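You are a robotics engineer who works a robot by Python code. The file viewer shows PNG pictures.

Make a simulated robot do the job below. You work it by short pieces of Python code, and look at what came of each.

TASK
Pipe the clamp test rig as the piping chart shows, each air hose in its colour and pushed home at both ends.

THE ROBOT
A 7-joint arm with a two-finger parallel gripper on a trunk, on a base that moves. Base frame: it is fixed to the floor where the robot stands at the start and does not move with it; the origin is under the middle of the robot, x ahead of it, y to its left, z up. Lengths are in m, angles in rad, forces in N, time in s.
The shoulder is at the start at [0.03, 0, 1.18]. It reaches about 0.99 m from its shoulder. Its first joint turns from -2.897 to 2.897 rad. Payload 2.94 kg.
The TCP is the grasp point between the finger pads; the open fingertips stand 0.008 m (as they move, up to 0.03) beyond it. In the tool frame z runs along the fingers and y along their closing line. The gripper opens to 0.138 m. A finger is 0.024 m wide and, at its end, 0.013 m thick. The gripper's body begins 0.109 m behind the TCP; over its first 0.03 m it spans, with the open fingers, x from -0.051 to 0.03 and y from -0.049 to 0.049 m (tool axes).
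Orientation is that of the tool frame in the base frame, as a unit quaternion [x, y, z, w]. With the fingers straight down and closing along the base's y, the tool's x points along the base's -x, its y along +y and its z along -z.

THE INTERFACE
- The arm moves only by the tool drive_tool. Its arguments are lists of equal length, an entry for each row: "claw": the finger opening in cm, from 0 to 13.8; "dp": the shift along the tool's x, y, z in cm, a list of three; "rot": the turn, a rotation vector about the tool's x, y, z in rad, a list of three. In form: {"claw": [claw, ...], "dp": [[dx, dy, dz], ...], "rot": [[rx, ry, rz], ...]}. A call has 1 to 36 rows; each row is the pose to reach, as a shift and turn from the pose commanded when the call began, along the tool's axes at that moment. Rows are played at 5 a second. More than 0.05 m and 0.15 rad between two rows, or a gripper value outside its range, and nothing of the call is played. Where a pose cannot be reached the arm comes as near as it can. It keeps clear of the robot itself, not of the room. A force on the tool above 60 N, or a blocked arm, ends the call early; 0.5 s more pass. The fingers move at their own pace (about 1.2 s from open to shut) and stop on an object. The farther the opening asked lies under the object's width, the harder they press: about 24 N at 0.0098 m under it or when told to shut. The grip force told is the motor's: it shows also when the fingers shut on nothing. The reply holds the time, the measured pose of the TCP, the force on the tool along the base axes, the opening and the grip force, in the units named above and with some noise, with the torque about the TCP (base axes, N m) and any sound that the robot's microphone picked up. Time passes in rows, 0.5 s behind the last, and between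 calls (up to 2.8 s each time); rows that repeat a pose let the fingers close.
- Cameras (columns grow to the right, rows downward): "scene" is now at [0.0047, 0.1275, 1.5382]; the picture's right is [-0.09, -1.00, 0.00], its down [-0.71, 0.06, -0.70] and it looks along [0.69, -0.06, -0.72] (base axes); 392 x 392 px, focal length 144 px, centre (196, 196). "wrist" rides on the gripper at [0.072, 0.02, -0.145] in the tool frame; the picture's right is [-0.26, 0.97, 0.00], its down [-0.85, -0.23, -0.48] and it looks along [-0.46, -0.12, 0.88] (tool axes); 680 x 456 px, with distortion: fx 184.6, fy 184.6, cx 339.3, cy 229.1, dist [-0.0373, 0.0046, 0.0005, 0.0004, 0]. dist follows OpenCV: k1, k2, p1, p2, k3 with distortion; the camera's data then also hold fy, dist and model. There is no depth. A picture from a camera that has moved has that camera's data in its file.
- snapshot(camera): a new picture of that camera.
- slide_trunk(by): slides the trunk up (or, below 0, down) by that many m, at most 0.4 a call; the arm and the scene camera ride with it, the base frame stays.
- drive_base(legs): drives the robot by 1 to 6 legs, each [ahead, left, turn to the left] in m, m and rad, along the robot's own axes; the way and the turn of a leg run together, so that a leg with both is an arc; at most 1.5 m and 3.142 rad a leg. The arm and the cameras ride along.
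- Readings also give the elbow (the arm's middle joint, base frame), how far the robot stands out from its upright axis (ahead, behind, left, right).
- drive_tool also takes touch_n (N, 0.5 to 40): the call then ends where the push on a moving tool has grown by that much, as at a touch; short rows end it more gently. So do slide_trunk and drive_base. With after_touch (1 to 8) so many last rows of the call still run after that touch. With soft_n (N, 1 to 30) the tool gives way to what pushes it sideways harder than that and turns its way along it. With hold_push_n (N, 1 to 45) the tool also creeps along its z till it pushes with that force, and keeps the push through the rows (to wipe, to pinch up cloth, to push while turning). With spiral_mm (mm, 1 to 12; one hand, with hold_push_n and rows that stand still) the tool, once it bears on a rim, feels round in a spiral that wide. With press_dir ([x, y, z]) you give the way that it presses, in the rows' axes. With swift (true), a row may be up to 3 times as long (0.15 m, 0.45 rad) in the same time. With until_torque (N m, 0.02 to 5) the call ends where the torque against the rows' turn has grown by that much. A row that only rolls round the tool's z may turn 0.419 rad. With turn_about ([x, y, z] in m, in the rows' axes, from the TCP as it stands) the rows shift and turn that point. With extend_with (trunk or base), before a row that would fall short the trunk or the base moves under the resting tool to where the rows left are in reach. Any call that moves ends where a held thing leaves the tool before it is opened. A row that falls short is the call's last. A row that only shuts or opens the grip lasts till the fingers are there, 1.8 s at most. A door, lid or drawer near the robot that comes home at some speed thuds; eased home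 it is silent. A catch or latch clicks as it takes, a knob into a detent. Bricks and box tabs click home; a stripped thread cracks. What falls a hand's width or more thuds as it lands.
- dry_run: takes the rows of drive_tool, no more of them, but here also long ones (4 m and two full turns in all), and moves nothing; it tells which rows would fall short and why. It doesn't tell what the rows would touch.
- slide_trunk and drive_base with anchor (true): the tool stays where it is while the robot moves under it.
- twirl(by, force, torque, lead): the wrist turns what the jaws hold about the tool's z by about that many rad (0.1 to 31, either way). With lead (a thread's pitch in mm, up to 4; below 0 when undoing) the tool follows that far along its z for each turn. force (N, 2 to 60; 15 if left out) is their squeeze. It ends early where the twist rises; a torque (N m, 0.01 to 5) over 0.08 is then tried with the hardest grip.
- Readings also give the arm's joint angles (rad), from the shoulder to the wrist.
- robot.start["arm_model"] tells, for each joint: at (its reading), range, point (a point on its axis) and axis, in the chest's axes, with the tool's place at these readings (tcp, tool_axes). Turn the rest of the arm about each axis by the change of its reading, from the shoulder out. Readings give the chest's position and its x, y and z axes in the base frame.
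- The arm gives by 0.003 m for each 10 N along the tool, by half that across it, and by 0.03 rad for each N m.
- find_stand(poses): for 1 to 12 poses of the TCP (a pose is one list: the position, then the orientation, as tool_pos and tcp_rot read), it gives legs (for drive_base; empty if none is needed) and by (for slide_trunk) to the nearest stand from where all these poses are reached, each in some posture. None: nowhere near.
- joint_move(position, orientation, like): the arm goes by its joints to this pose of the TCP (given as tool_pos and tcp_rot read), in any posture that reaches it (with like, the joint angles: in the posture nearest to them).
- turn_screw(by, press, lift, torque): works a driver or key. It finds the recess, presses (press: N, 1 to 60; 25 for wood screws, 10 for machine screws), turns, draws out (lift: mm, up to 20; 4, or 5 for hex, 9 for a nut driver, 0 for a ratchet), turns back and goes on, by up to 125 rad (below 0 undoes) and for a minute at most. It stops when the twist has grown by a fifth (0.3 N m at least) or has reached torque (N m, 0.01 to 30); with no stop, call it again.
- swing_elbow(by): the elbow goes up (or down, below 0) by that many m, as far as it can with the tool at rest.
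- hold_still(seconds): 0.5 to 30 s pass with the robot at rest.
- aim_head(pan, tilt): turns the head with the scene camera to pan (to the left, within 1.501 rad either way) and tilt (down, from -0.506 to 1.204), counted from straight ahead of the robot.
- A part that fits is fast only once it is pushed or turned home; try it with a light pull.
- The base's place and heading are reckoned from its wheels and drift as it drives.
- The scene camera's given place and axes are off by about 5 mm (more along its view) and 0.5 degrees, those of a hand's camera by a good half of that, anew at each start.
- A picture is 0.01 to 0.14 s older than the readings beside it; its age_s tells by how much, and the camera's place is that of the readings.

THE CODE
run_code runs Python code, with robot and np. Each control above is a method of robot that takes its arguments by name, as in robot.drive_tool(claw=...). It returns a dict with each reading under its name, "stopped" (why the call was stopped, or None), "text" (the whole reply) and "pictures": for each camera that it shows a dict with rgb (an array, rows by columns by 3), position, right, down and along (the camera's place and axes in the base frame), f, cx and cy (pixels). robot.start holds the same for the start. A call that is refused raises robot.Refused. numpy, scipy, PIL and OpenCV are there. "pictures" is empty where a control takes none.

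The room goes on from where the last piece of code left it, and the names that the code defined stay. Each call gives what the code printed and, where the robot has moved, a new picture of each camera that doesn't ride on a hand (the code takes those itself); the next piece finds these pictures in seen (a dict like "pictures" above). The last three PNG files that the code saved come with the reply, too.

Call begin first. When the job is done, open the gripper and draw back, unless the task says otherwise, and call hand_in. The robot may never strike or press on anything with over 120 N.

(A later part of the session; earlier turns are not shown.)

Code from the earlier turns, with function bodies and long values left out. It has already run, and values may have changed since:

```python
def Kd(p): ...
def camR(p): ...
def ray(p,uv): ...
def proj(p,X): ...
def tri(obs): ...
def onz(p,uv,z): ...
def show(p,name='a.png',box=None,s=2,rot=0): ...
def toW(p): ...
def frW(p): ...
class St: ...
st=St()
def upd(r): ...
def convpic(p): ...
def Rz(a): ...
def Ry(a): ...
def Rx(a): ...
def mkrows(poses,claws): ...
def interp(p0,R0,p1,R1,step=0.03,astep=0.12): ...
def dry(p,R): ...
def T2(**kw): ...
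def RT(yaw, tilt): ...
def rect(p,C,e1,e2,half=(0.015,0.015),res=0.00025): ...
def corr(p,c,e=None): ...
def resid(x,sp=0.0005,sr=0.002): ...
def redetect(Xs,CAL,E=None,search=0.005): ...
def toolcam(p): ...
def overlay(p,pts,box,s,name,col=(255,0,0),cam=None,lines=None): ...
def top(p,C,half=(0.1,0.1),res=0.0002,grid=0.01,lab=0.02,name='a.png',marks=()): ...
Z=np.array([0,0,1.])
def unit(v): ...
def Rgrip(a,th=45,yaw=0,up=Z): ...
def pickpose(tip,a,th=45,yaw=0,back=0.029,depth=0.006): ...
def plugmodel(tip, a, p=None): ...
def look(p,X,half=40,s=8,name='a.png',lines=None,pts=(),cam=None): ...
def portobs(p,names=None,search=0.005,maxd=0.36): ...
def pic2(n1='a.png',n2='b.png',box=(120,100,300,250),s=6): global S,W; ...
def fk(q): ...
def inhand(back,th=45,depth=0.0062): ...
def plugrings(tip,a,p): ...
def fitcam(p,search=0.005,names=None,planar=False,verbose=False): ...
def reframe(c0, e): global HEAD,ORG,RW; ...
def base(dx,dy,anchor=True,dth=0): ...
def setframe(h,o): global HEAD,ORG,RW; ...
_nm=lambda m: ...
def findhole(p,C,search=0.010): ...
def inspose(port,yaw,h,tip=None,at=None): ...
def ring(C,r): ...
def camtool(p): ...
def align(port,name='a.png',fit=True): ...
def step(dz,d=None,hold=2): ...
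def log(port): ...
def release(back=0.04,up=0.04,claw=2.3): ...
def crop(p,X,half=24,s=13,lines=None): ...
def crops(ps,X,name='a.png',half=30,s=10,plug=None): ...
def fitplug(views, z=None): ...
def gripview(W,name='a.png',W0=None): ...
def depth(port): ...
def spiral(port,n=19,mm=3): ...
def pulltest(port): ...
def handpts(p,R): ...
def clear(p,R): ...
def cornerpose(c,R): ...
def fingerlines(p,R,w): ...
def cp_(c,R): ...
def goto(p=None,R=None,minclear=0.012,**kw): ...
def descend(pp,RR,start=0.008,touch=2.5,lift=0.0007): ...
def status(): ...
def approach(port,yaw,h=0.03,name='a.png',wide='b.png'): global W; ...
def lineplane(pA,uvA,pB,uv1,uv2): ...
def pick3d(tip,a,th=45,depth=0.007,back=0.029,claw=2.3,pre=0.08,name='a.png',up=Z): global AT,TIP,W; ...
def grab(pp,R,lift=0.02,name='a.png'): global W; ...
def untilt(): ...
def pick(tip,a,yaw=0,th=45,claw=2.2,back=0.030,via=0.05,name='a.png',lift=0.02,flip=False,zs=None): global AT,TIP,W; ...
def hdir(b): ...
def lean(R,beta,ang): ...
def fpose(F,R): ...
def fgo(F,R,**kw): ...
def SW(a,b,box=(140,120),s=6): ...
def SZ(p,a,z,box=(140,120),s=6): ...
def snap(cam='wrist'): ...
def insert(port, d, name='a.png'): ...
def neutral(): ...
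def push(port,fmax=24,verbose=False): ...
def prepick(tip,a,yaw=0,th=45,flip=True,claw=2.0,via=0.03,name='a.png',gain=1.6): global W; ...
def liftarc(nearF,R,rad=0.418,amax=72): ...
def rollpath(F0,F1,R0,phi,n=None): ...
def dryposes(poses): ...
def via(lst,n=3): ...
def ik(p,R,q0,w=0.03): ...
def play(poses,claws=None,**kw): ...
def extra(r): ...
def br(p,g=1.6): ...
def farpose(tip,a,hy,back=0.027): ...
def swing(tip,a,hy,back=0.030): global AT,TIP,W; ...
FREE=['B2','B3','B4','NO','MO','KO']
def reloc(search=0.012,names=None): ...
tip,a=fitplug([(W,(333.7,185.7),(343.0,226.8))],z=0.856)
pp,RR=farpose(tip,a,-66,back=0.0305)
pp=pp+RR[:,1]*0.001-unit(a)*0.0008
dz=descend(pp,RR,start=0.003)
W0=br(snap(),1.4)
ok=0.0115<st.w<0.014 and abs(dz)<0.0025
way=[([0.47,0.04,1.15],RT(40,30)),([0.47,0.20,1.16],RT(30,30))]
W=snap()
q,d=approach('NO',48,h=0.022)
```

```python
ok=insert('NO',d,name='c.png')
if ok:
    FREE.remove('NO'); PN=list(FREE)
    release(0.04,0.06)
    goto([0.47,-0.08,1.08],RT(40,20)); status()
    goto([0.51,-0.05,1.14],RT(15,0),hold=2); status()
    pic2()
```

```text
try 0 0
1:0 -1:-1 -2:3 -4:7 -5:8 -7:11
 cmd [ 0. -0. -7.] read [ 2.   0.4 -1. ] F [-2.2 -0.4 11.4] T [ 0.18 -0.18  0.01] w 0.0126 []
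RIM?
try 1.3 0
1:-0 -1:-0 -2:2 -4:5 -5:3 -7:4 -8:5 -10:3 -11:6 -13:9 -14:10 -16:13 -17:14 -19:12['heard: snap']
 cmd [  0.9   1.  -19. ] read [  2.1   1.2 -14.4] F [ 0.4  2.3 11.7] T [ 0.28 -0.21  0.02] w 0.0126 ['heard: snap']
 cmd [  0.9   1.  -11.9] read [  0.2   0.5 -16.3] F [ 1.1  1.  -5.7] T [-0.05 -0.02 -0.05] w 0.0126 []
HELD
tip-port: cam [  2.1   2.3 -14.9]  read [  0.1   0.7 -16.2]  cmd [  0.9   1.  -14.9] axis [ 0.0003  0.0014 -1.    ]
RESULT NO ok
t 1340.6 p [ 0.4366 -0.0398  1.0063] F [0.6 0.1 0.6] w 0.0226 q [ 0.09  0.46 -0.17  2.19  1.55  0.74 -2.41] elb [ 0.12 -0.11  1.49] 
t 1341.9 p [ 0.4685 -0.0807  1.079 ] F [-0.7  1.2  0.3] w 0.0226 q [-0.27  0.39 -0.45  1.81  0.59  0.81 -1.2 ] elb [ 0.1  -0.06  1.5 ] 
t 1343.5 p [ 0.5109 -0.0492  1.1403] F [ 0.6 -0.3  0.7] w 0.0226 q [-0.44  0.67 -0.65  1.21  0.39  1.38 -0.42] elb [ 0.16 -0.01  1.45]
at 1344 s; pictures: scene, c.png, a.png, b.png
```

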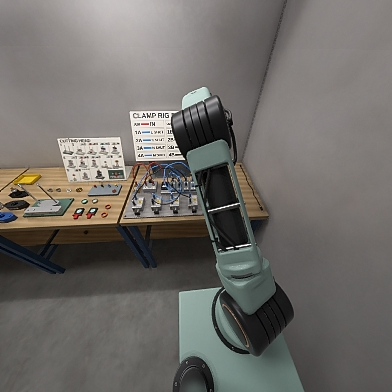

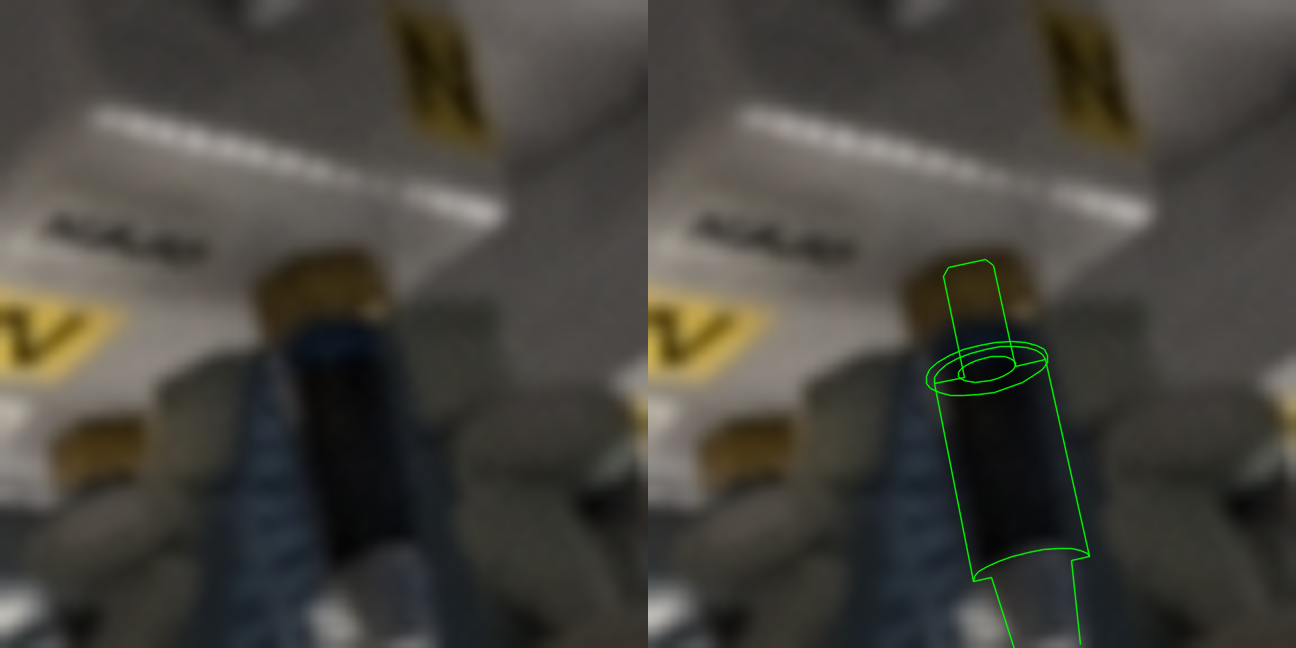

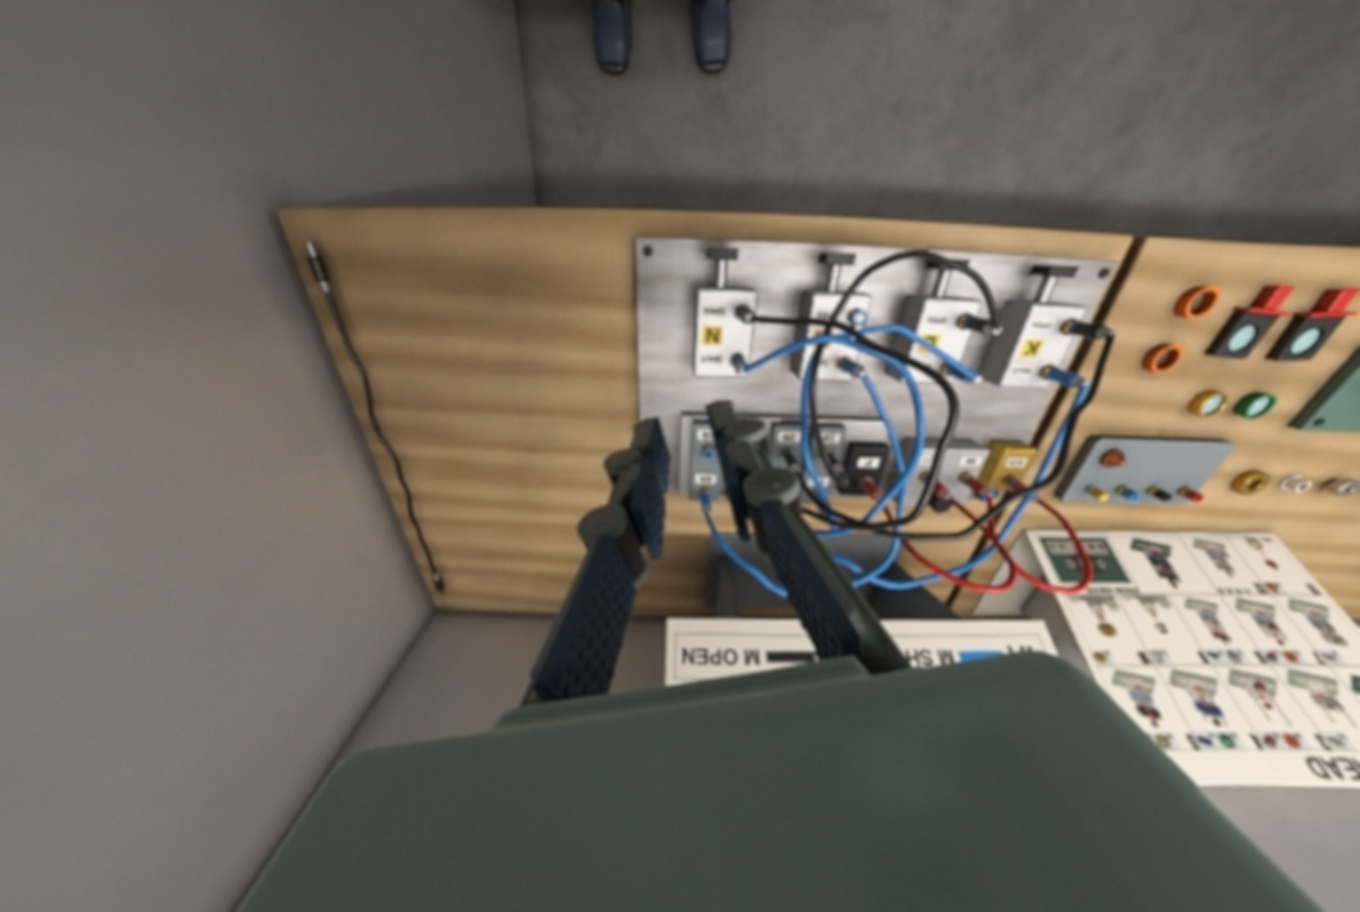

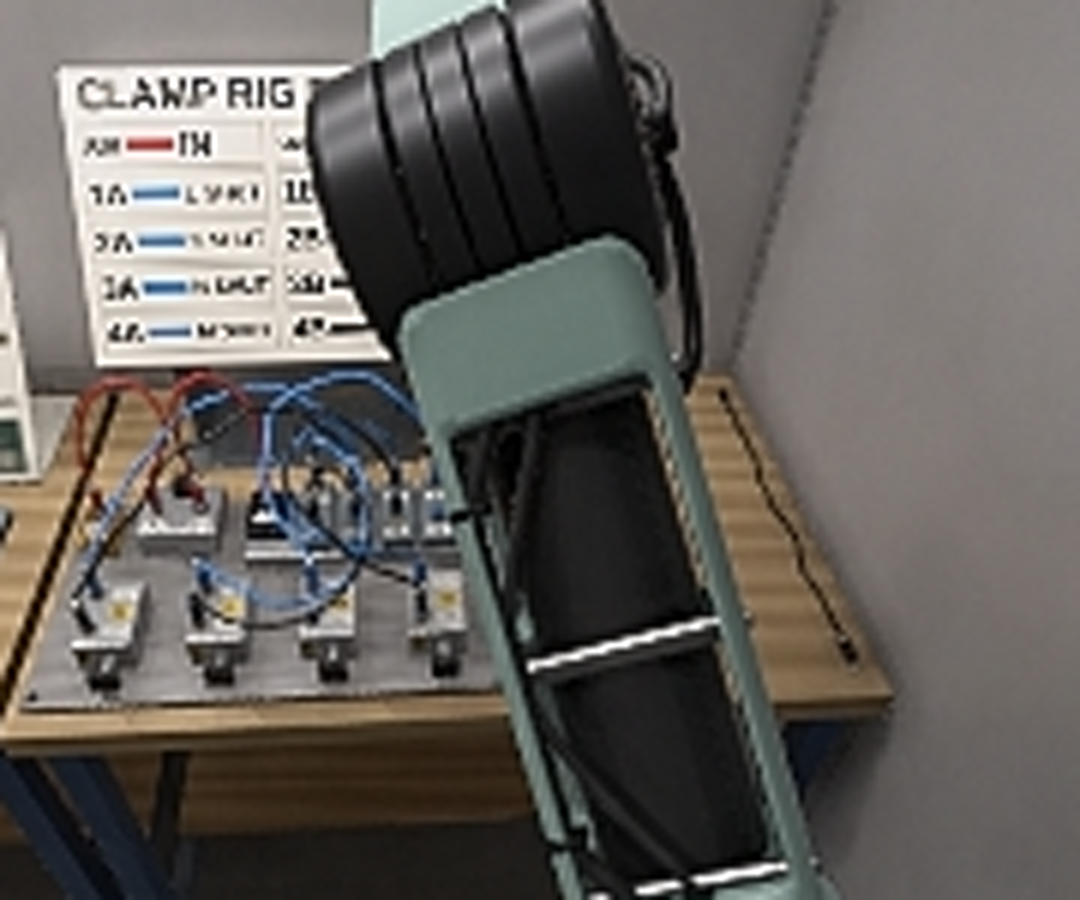

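```python
goto([0.50,-0.12,1.13],RT(5,0)); status()
c=toW(st.r['chest position']); base(0.045-c[0],-0.117-c[1],anchor=True)
goto([0.50,-0.10,1.05],RT(0,-12),hold=3); status()
p=reloc(0.012); p=reloc(0.005)
goto([0.46,-0.30,0.98],RT(15,-30))
goto([0.455,-0.405,0.95],RT(28,-30),hold=3); status(); print(clear(st.cp,st.cR))
W=snap(); top(br(W,1.3),np.array([0.44,-0.44,0.856]),half=(0.05,0.05),res=0.00012)
tip=np.array([0.4087,-0.4365,0.856]); a=unit([-0.0475,0.0012,0])
for yw in (15,20,25,30,35): print(yw,clear(*pickpose(tip,a,yaw=yw)))
```

```text
t 1344.6 p [ 0.5001 -0.1207  1.1305] F [-0.6  0.4  0. ] w 0.0226 q [-0.36  0.65 -0.68  1.3   0.4   1.33 -0.39] elb [ 0.16 -0.03  1.46] 
[] chest [ 0.0462 -0.117   1.1837]
t 1348.0 p [ 0.5004 -0.1215  1.1292] F [-0.8 -0.4 -0.6] w 0.0226 q [-0.65  0.24 -0.77  1.87  0.18  1.11 -0.26] elb [ 0.17 -0.07  1.53] 
t 1349.2 p [ 0.4995 -0.0977  1.0501] F [ 0.4  0.4 -0.2] w 0.0226 q [-0.56  0.51 -0.69  1.78  0.32  1.19 -0.24] elb [ 0.25 -0.03  1.48] 
reloc failed []
reloc failed []
t 1352.9 p [ 0.4558 -0.4064  0.9501] F [ 0.2  0.1 -0.6] w 0.0226 q [-0.    0.9  -0.64  1.58  0.06  1.09 -1.03] elb [ 0.37 -0.13  1.39] 
{'chart': np.float64(0.292), 'wall': np.float64(0.036), 'reach': np.float64(0.548)}
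15 {'chart': np.float64(0.286), 'wall': np.float64(0.005), 'reach': np.float64(0.633)}
20 {'chart': np.float64(0.272), 'wall': np.float64(0.009), 'reach': np.float64(0.622)}
25 {'chart': np.float64(0.26), 'wall': np.float64(0.008), 'reach': np.float64(0.609)}
30 {'chart': np.float64(0.248), 'wall': np.float64(0.008), 'reach': np.float64(0.596)}
35 {'chart': np.float64(0.239), 'wall': np.float64(0.008), 'reach': np.float64(0.582)}
at 1353 s; pictures: scene, a.png
```

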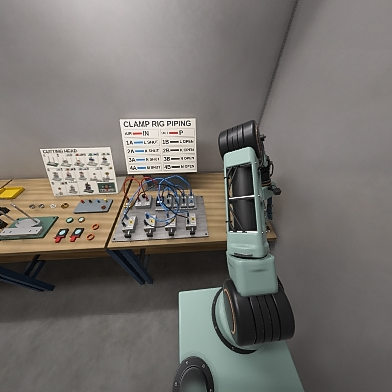

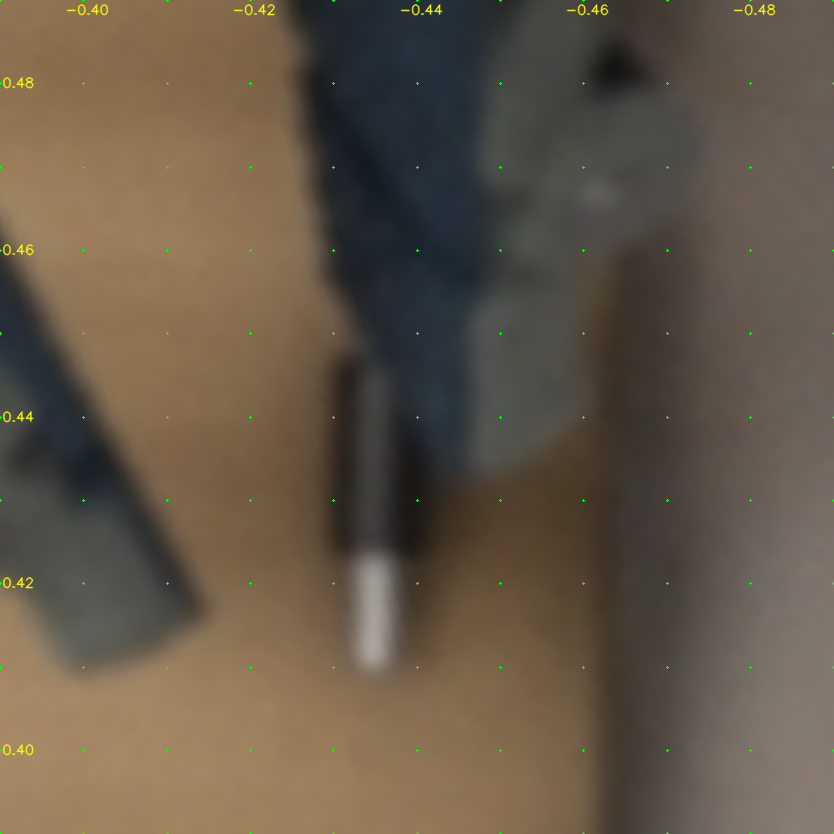

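```python
G=np.array([0.478,-0.4335,0.856]); hd=unit([-1,0.03,0])
pp,RR=pickpose(G+hd*0.03,hd,yaw=22,back=0.03,depth=0.0065); print(pp,clear(pp,RR))
goto(pp+Z*0.035,RR,claw=1.8,step=0.012,hold=2,minclear=0.008); status()
W=snap(); show(br(W,1.4),'a.png',box=(280,170,400,290),s=6)
print(onz(W,(348,240),0.853))
top(br(W,1.3),np.array([0.46,-0.44,0.853]),half=(0.04,0.05),res=0.00012,name='b.png')
```

```text
[ 0.4897 -0.4292  0.879 ] {'chart': np.float64(0.249), 'wall': np.float64(0.014), 'reach': np.float64(0.653)}
t 1354.4 p [ 0.489  -0.4293  0.9143] F [ 0.4  0.4 -0.1] w 0.018 q [ 0.09  1.26 -0.65  1.06  0.05  1.48 -0.87] elb [ 0.42 -0.17  1.27] 
[ 0.4836 -0.4344  0.853 ]
at 1354 s; pictures: scene, a.png, b.png
```

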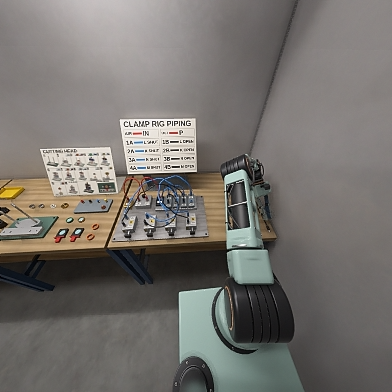

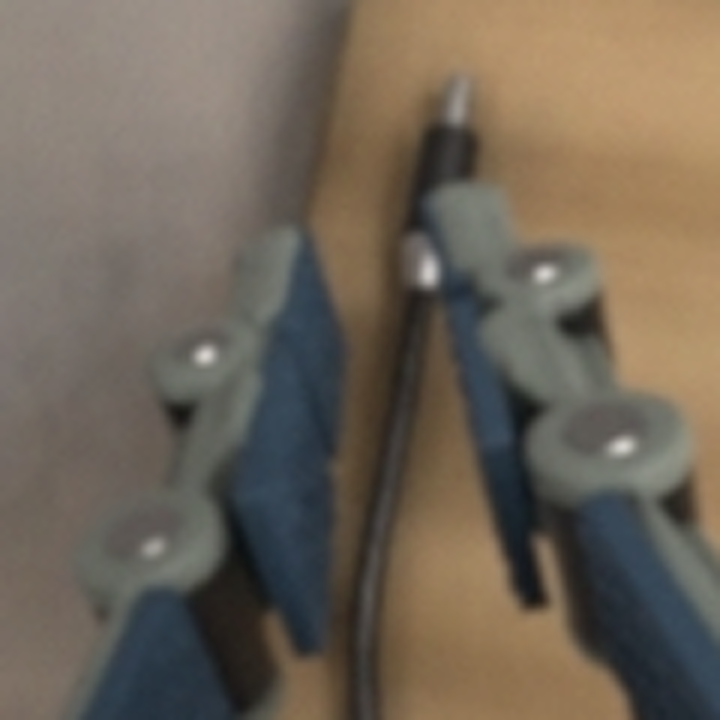

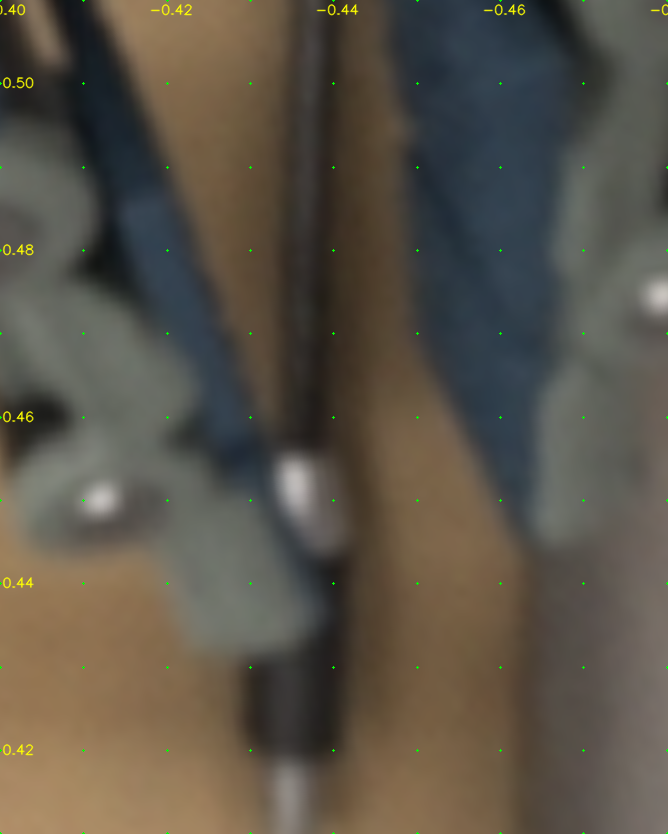

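```python
pp=pp+np.array([0,-0.001,0])
goto(pp+Z*0.012,RR,step=0.006,touch_n=3,minclear=0.008)
r=goto(pp+Z*0.0008,RR,step=0.002,touch_n=2.5,minclear=0.008); print(r['stopped']); status()
if r['stopped']: goto(st.cp+Z*0.0007)
goto(claw=0.2,hold=3); print(st.w); Wm=snap()
if 0.003<st.w<0.008:
    goto(st.cp+np.array([0.0,0.02,0.005]),step=0.006); status()
    goto([0.505,-0.32,0.885],RT(-12,-45),step=0.015); status()
    goto(st.cp-Z*0.003,step=0.003); goto(claw=2.6,hold=4)
    goto(st.cp+np.array([-0.025,0.005,0.03]),step=0.01,hold=3); status()
W=snap(); crops([br(W,1.4)],np.array([0.45,-0.31,0.856]),half=40,s=10); show(br(Wm,1.4),'b.png',box=(280,170,400,290),s=5)
```

```text
None
t 1357.3 p [ 0.4887 -0.4309  0.8803] F [-0.2 -0.2 -0.5] w 0.018 q [ 0.11  1.32 -0.62  1.03  0.06  1.45 -0.85] elb [ 0.42 -0.17  1.25] 
0.005
t 1360.0 p [ 0.489  -0.4105  0.8864] F [ 0.3  0.3 -0.1] w 0.0061 q [ 0.06  1.3  -0.65  1.09  0.09  1.44 -0.84] elb [ 0.43 -0.15  1.25] 
t 1361.8 p [ 0.5065 -0.3198  0.8844] F [ 0.9 -1.4  0.6] w 0.0044 q [ 0.15  1.37 -0.58  0.87  0.35  1.78 -0.38] elb [ 0.43 -0.19  1.23] 
t 1365.4 p [ 0.4801 -0.3137  0.9107] F [0.1 0.1 0.2] w 0.0261 q [ 0.09  1.25 -0.62  1.09  0.35  1.71 -0.44] elb [ 0.42 -0.16  1.27]
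at 1365 s; pictures: scene, a.png, b.png
```

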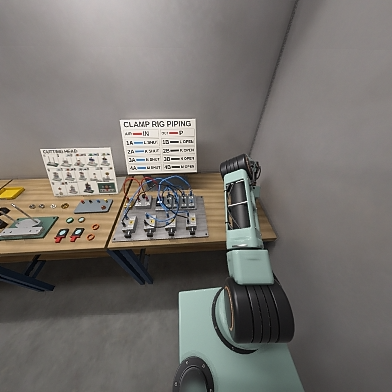

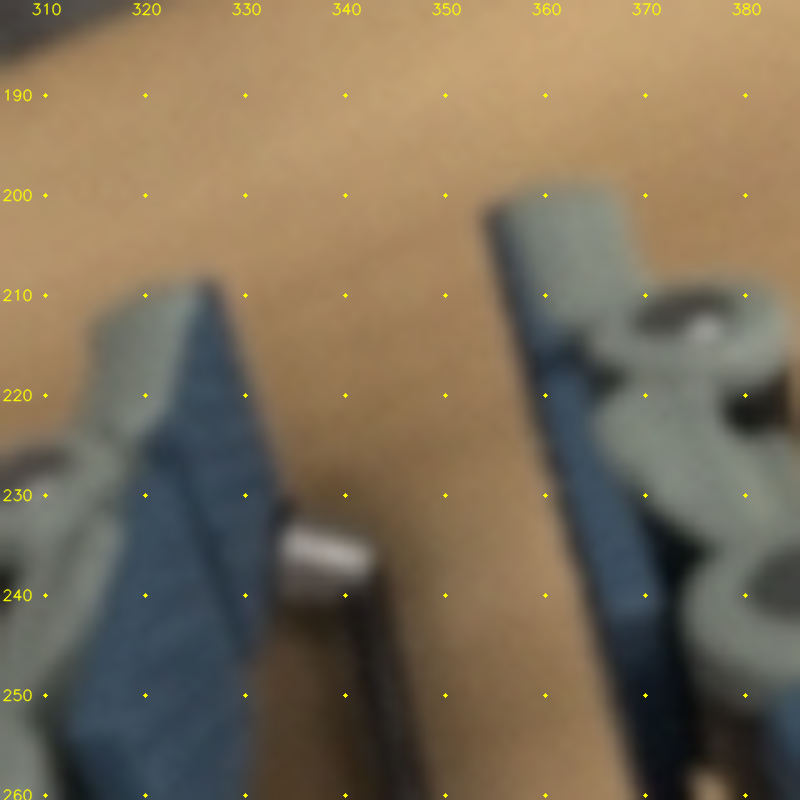

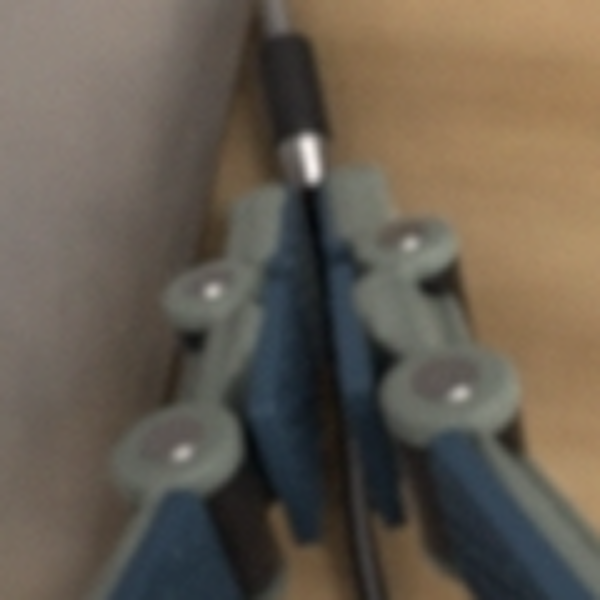

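```python
goto([0.49,-0.28,0.96],RT(20,-35))
goto([0.485,-0.295,0.925],RT(60,-38),hold=3); status()
W=snap(); crops([br(W,1.4)],np.array([0.46,-0.335,0.856]),half=40,s=10); show(W,'b.png')
```

```text
t 1368.9 p [ 0.4845 -0.294   0.9256] F [ 0.3 -0.3  0.6] w 0.0261 q [-0.38  0.88 -0.6   1.8  -0.19  0.87 -1.  ] elb [ 0.36 -0.02  1.39]
at 1369 s; pictures: scene, a.png, b.png
```

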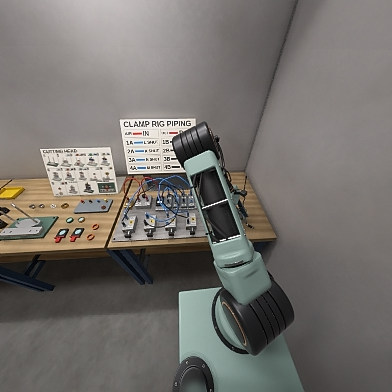

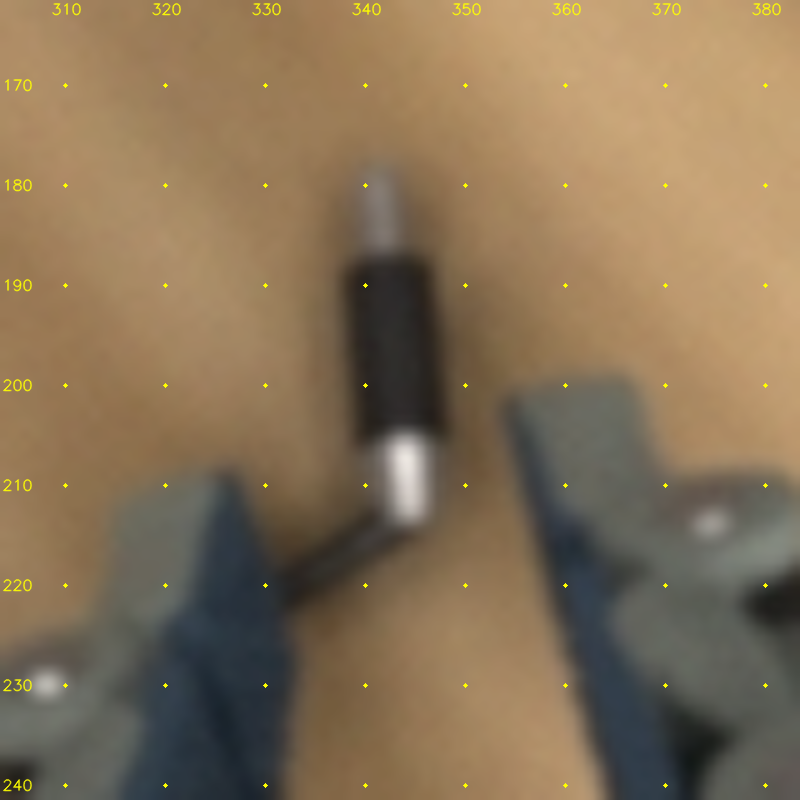

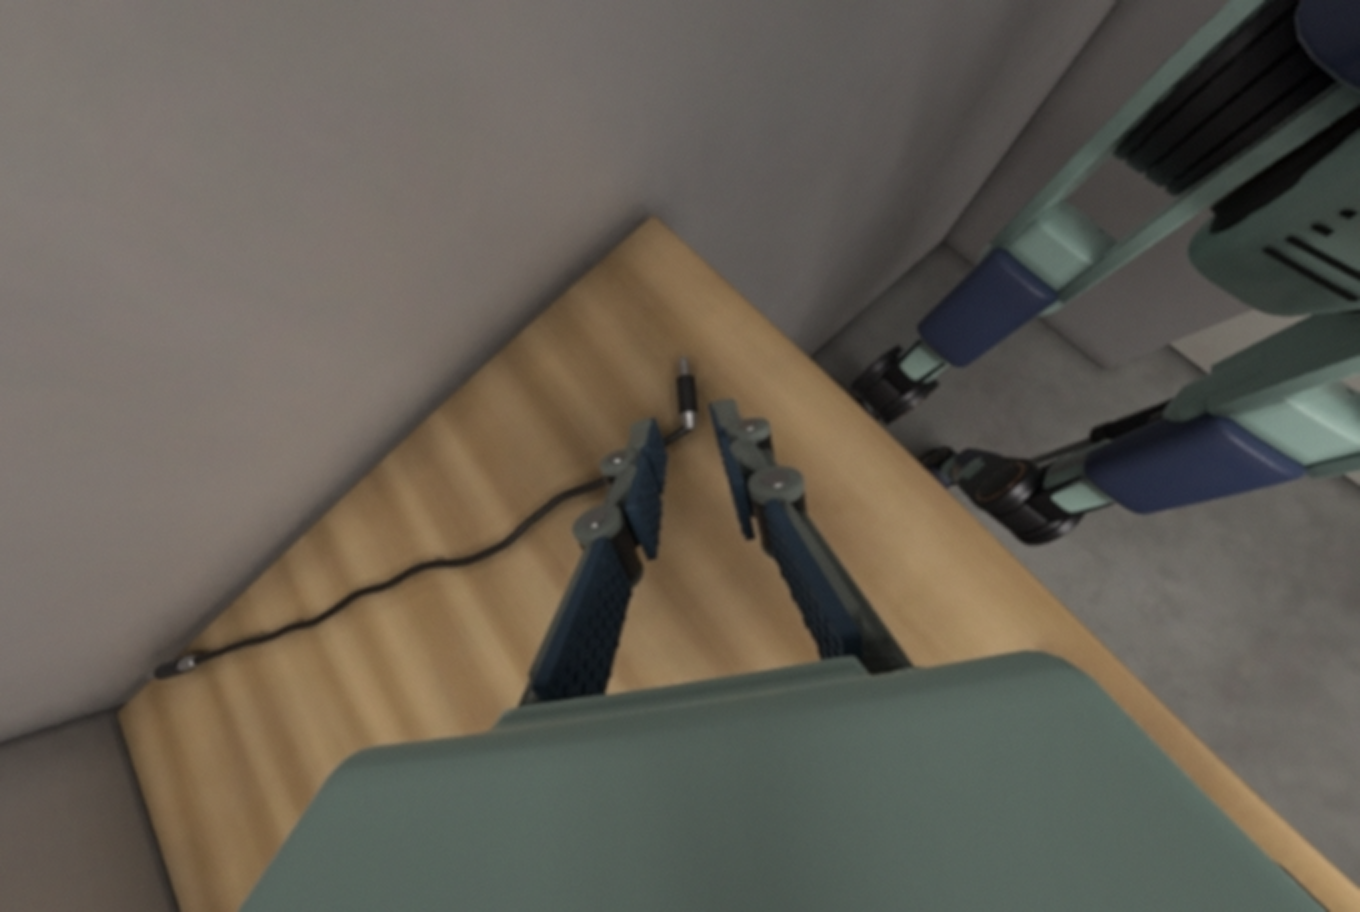

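```python
tip,a=fitplug([(W,(341.2,178.2),(344.3,213.7))],z=0.856)
ok=pick(tip,a,yaw=0,back=0.0305,claw=2.2,via=0.03,name='c.png'); print(ok)
if ok:
    fgo([0.485,-0.27,0.95],RT(48,-30))
    fgo([0.52,-0.19,1.0],RT(50,10))
    fgo([0.57,-0.12,1.01],RT(60,42))
    fgo([0.61,-0.06,1.00],RT(72,45),hold=3)
    p=reloc(0.008)
    pic2()
```

```text
len 0.04784868668848579
tip [ 0.4409 -0.3608  0.856 ] a [-0.6089 -0.7932  0.    ] pitch -0.0 yaw -127.5
pick [ 0.4671 -0.3267  0.879 ] {'chart': np.float64(0.155), 'wall': np.float64(0.111), 'reach': np.float64(0.524)}
touch dz 0.0
t 1375.4 p [ 0.467  -0.3274  0.8995] F [-0.1 -0.5  0. ] w 0.013 q [-0.34  1.03 -0.63  1.7  -0.16  0.95 -0.93] elb [ 0.39 -0.03  1.34] 
True
t 1377.0 p [ 0.4787 -0.2775  0.9714] F [0.3 0.9 0.3] w 0.013 q [-0.31  0.73 -0.59  1.78 -0.07  1.   -0.99] elb [ 0.33 -0.05  1.43] 
t 1378.7 p [ 0.5058 -0.2041  1.0096] F [ 0.1 -0.1 -0.6] w 0.013 q [ 0.04  0.36 -0.31  2.05  0.42  0.73 -1.5 ] elb [ 0.23 -0.13  1.51] 
t 1380.2 p [ 0.5588 -0.1411  1.0081] F [-0.5 -0.4  0.3] w 0.013 q [ 0.42  0.52 -0.03  2.03  1.08  0.87 -2.33] elb [ 0.27 -0.2   1.48] 
t 1381.6 p [ 0.6029 -0.0808  0.9933] F [ 0.1  0.4 -0.6] w 0.013 q [ 0.34  0.67  0.04  1.82  1.01  0.95 -2.3 ] elb [ 0.31 -0.2   1.45] 
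reloc failed [('B4', array([335.0847, 185.2345]), array([-0.0005, -0.0005,  0.    ]))]
at 1382 s; pictures: scene, c.png, a.png, b.png
```

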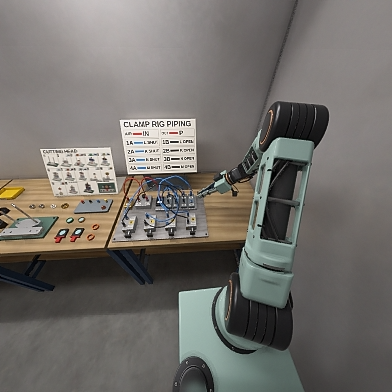

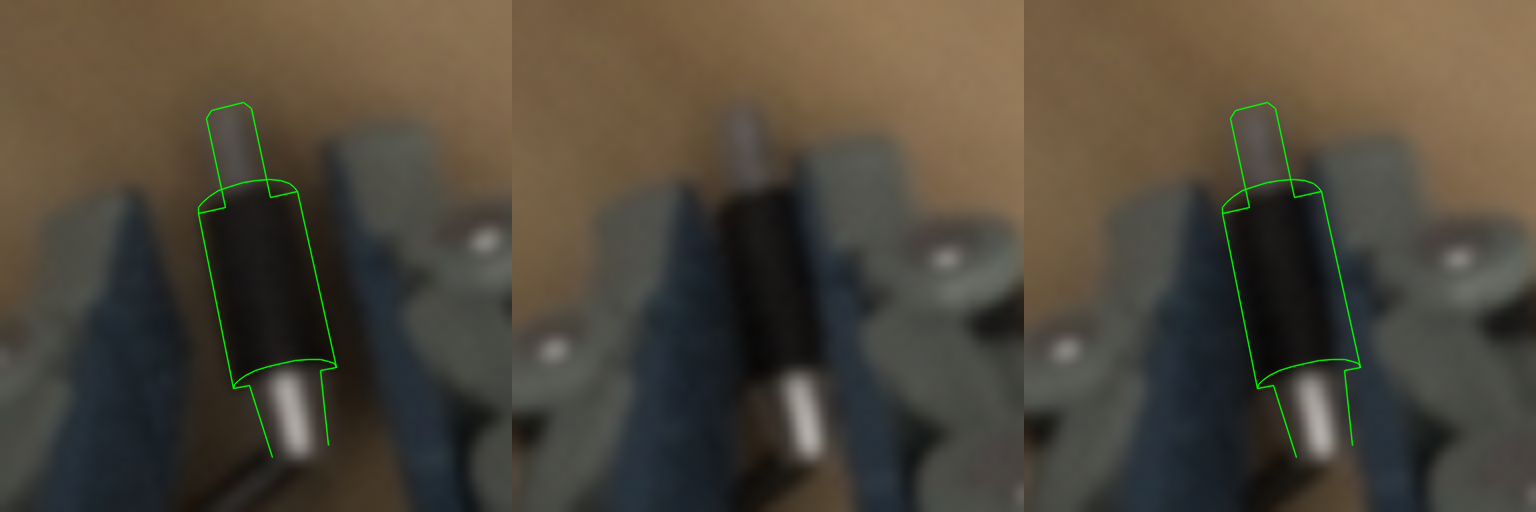

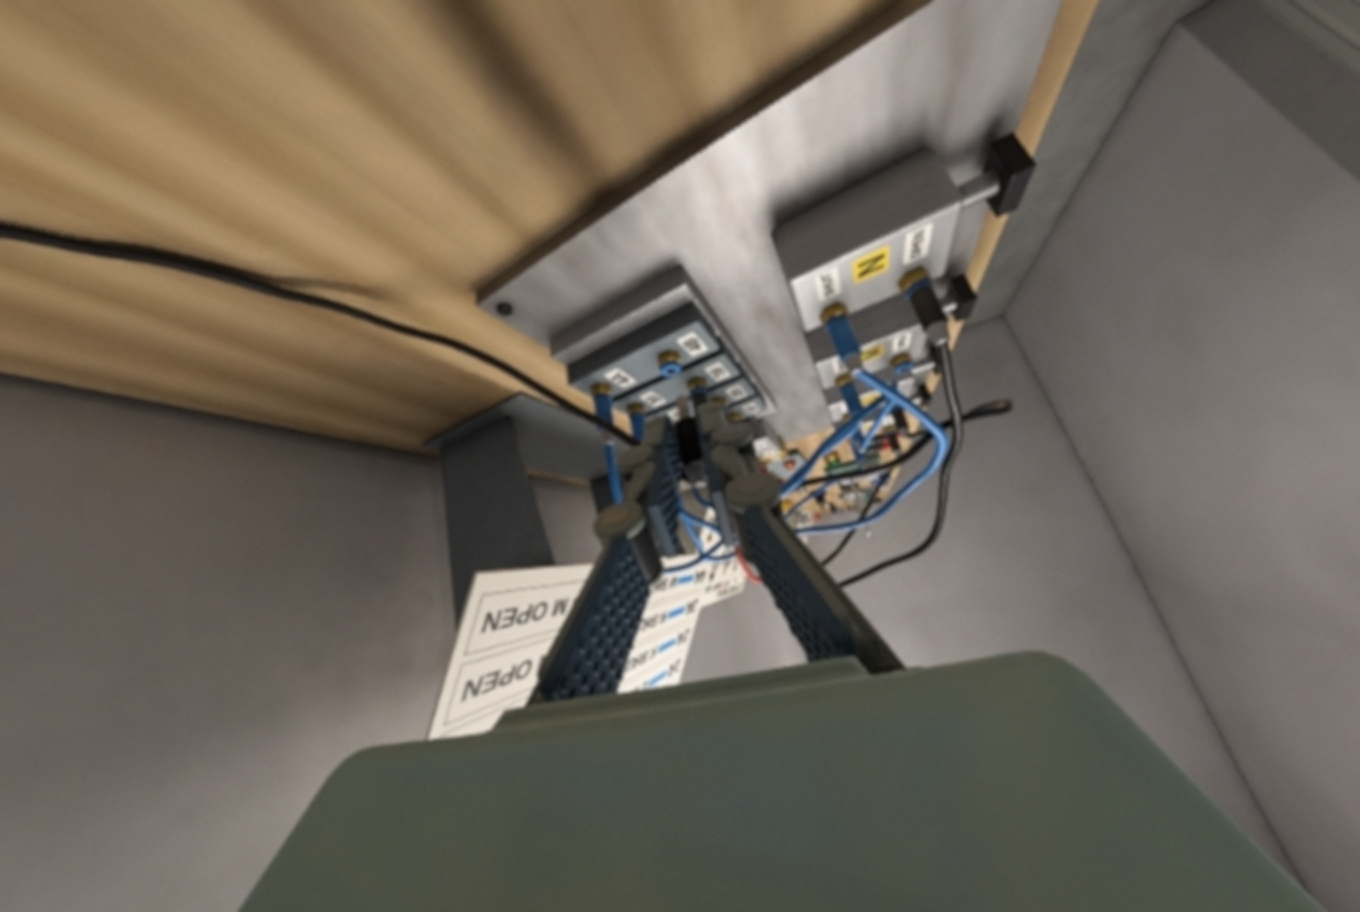

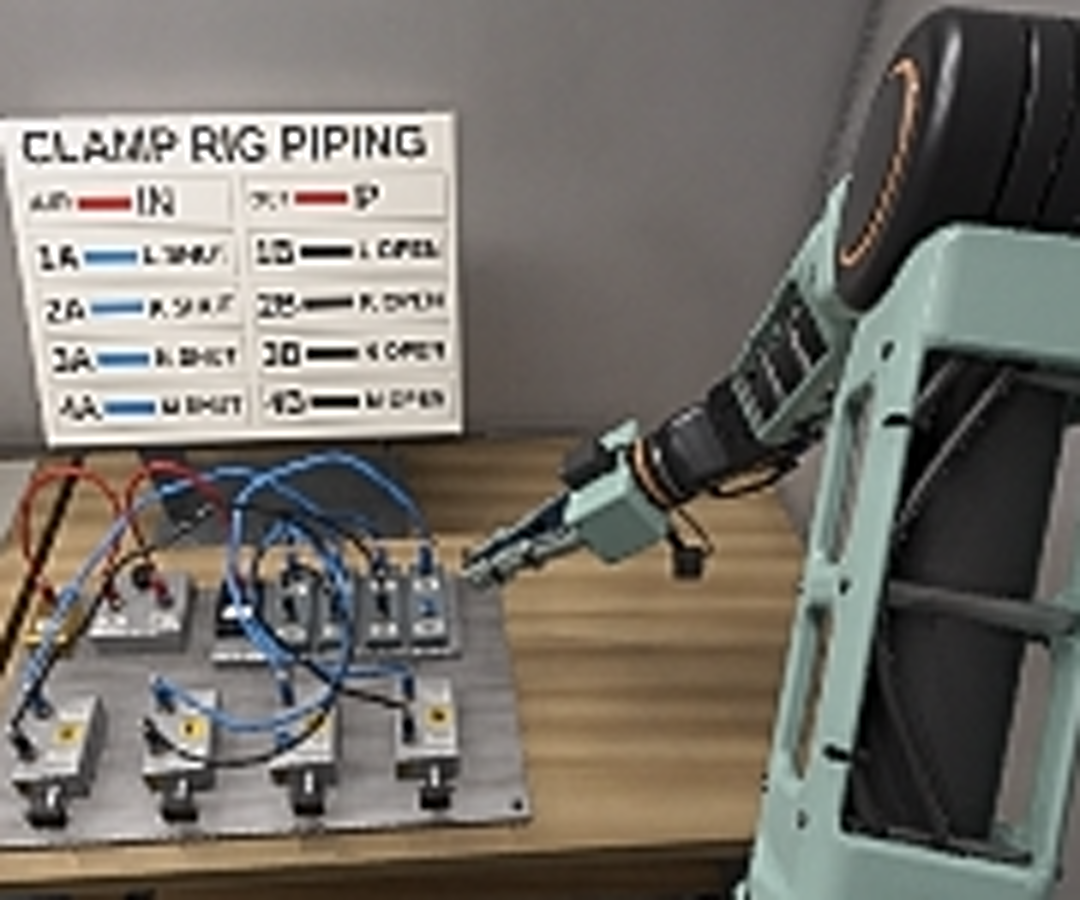

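```python
TIP,AT=inhand(0.030,depth=0.0061)
q,d=approach('B4',72,h=0.02)
print(portobs(snap(),['B4'],0.005))
```

```text
t 1382.9 p [ 0.6208 -0.0456  0.9723] F [ 0.2 -0.5  0.4] w 0.013 q [ 0.29  0.74  0.08  1.78  1.05  0.87 -2.29] elb [ 0.33 -0.19  1.43] 
t 1384.1 p [ 0.6224 -0.0446  0.9573] F [0.1 0.  0.1] w 0.013 q [ 0.3   0.77  0.09  1.78  1.06  0.86 -2.32] elb [ 0.34 -0.19  1.42] 
tip-port: cam [1.2 0.2 5.1]  read [0.5 0.1 5.4]  cmd [0.2 0.1 5.2] axis [ 0.0006 -0.001  -1.    ]
[('B4', array([339.7886, 194.7524]), array([0.0015, 0.0022, 0.    ]))]
at 1384 s; pictures: scene, b.png, a.png
```

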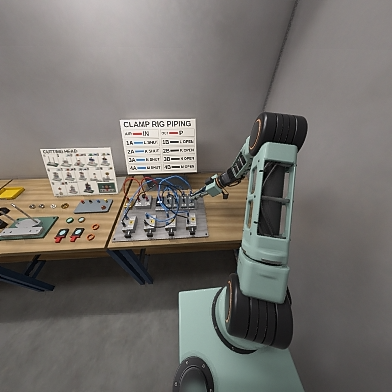

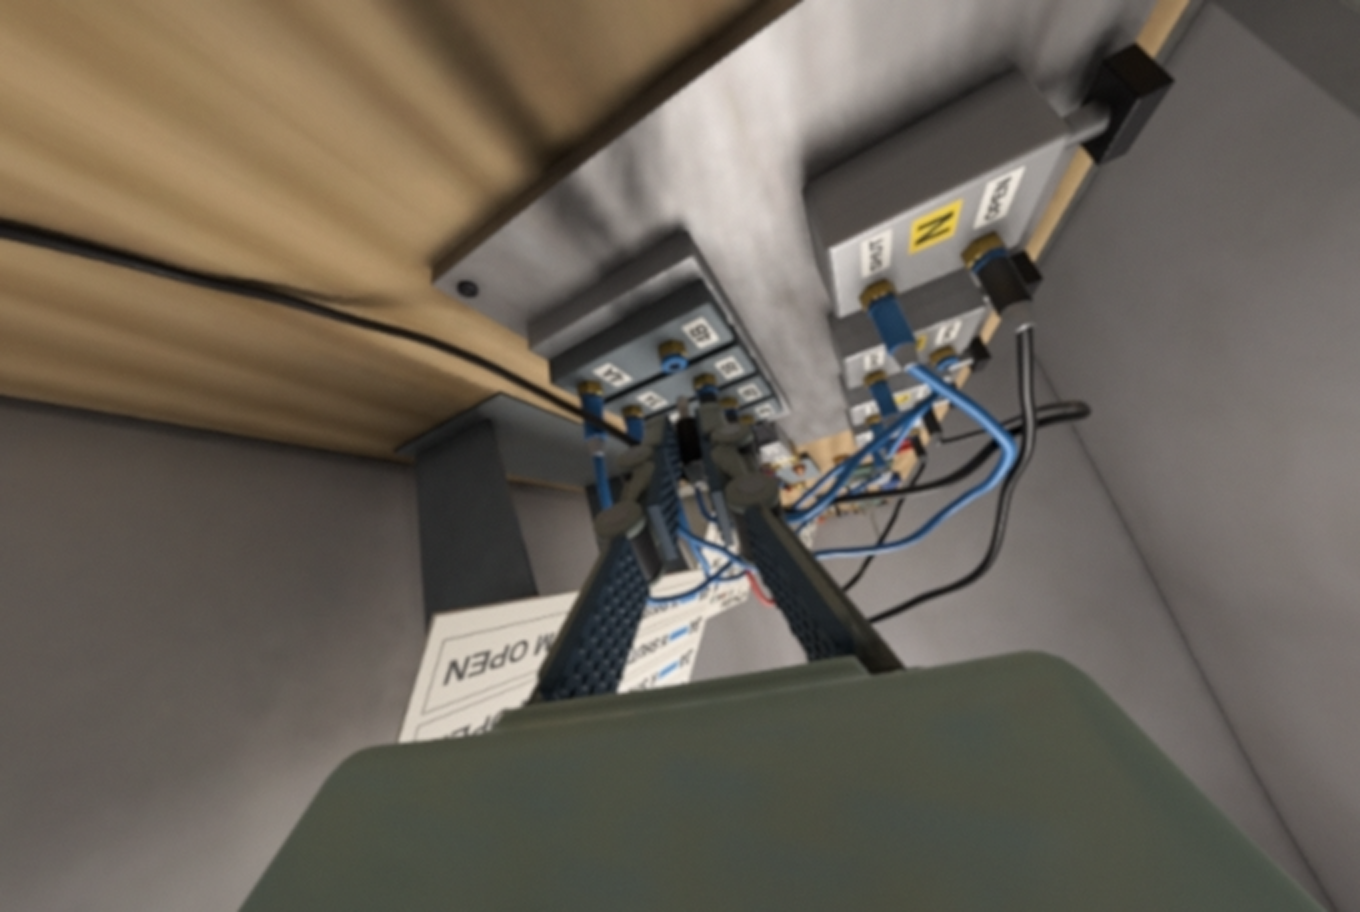

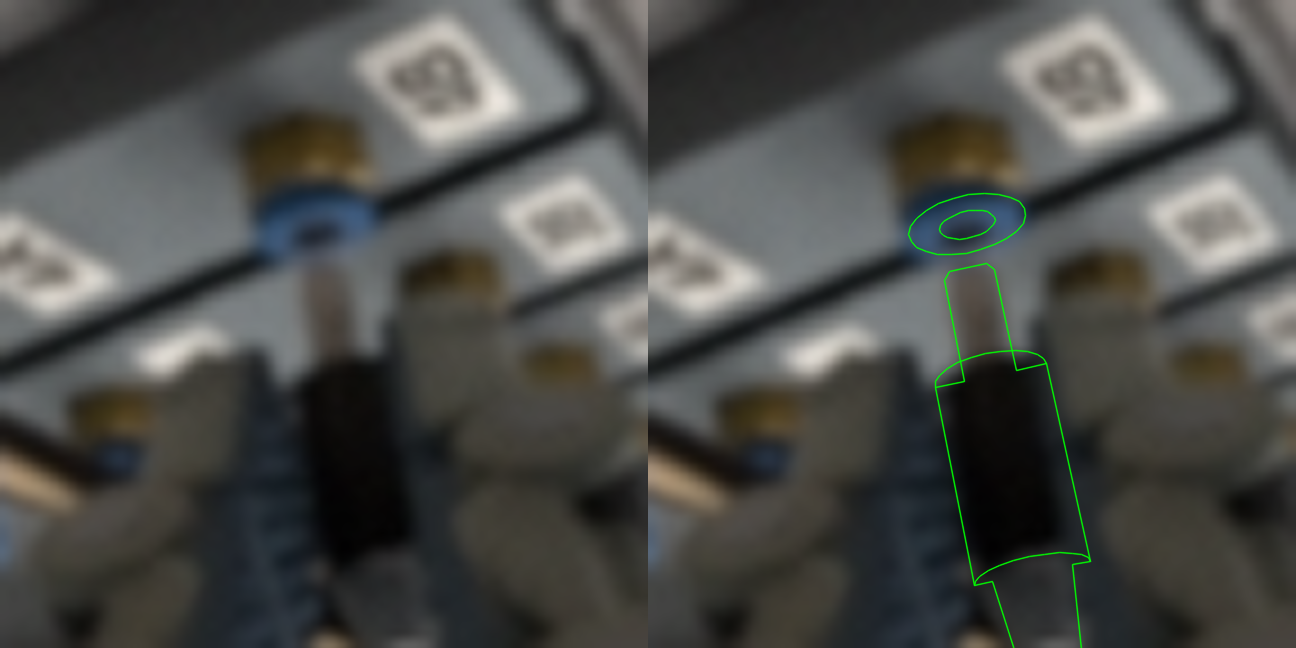

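```python
h_=hdir(72); l_=np.cross(Z,h_); d=h_*(-0.0006)+l_*0.0002+Z*0.0048
ok=insert('B4',d,name='c.png')
if ok:
    FREE.remove('B4'); PN=list(FREE)
    release(0.05,0.05)
    goto([0.59,-0.14,1.04],RT(70,30)); status()
    goto([0.62,-0.22,1.09],RT(70,8),hold=3); status()
    pic2()
```

```text
try 0 0
1:-0 -1:1 -2:5 -4:8
 cmd [ 0.  0. -4.] read [ 0.3 -0.3 -2. ] F [-0.4 -0.6  7.8] T [ 0.13 -0.06 -0.02] w 0.013 []
RIM?
try 1.3 0
1:0 -1:1 -2:4 -4:8
 cmd [ 0.4  1.2 -4. ] read [ 2.3 -0.4 -1. ] F [-0.5 -0.3  8.2] T [ 0.18 -0.05 -0.02] w 0.013 []
RIM?
try -1.3 0
1:1 -1:2 -2:6
 cmd [-0.4 -1.2 -2.5] read [ 0.4 -1.4 -0.6] F [-0.5 -0.1  6.4] T [ 0.13 -0.03 -0.01] w 0.013 []
RIM?
try 0.6 1.2
1:0 -1:2 -2:6 -4:9
 cmd [-1.   0.9 -4. ] read [-1.3  1.  -0.3] F [-0.9 -1.6  8.7] T [ 0.15 -0.05 -0.02] w 0.013 []
RIM?
try 0.6 -1.2
1:0 -1:2 -2:6
 cmd [ 1.3  0.2 -2.5] read [ 1.9  0.7 -1.9] F [-0.2 -0.4  6.4] T [ 0.08 -0.06 -0.01] w 0.013 []
RIM?
try 2.5 0
1:0 -1:1 -2:2 -4:3 -5:4 -7:7 -8:4 -10:6 -11:8 -13:10 -14:12 -16:14 -17:14['heard: snap']
 cmd [  0.8   2.4 -17.5] read [  2.1   3.4 -13.9] F [-1.  -0.6 13.7] T [ 0.21 -0.12  0.01] w 0.013 ['heard: snap']
 cmd [  0.8   2.4 -10.7] read [  1.9   3.1 -15.8] F [-0.   2.1 -5.7] T [-0.02  0.05  0.04] w 0.013 []
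HELD
tip-port: cam [  1.4   3.6 -15.2]  read [  2.    3.2 -15.7]  cmd [  0.8   2.4 -13. ] axis [ 0.0008  0.0002 -1.    ]
RESULT B4 ok
t 1419.5 p [ 0.6084 -0.0889  0.9924] F [ 0.4 -1.5  0.4] w 0.0228 q [ 0.36  0.69  0.04  1.79  0.99  0.96 -2.29] elb [ 0.31 -0.2   1.44] 
t 1420.6 p [ 0.5908 -0.1417  1.0405] F [ 0.1 -0.2 -0.3] w 0.0228 q [ 0.24  0.51 -0.1   1.78  0.71  0.97 -1.99] elb [ 0.27 -0.17  1.48] 
t 1422.0 p [ 0.6208 -0.2208  1.0895] F [0.4 0.7 0.3] w 0.0228 q [ 0.06  0.57 -0.3   1.44  0.33  1.17 -1.66] elb [ 0.3  -0.14  1.47]
at 1422 s; pictures: scene, c.png, a.png, b.png
```

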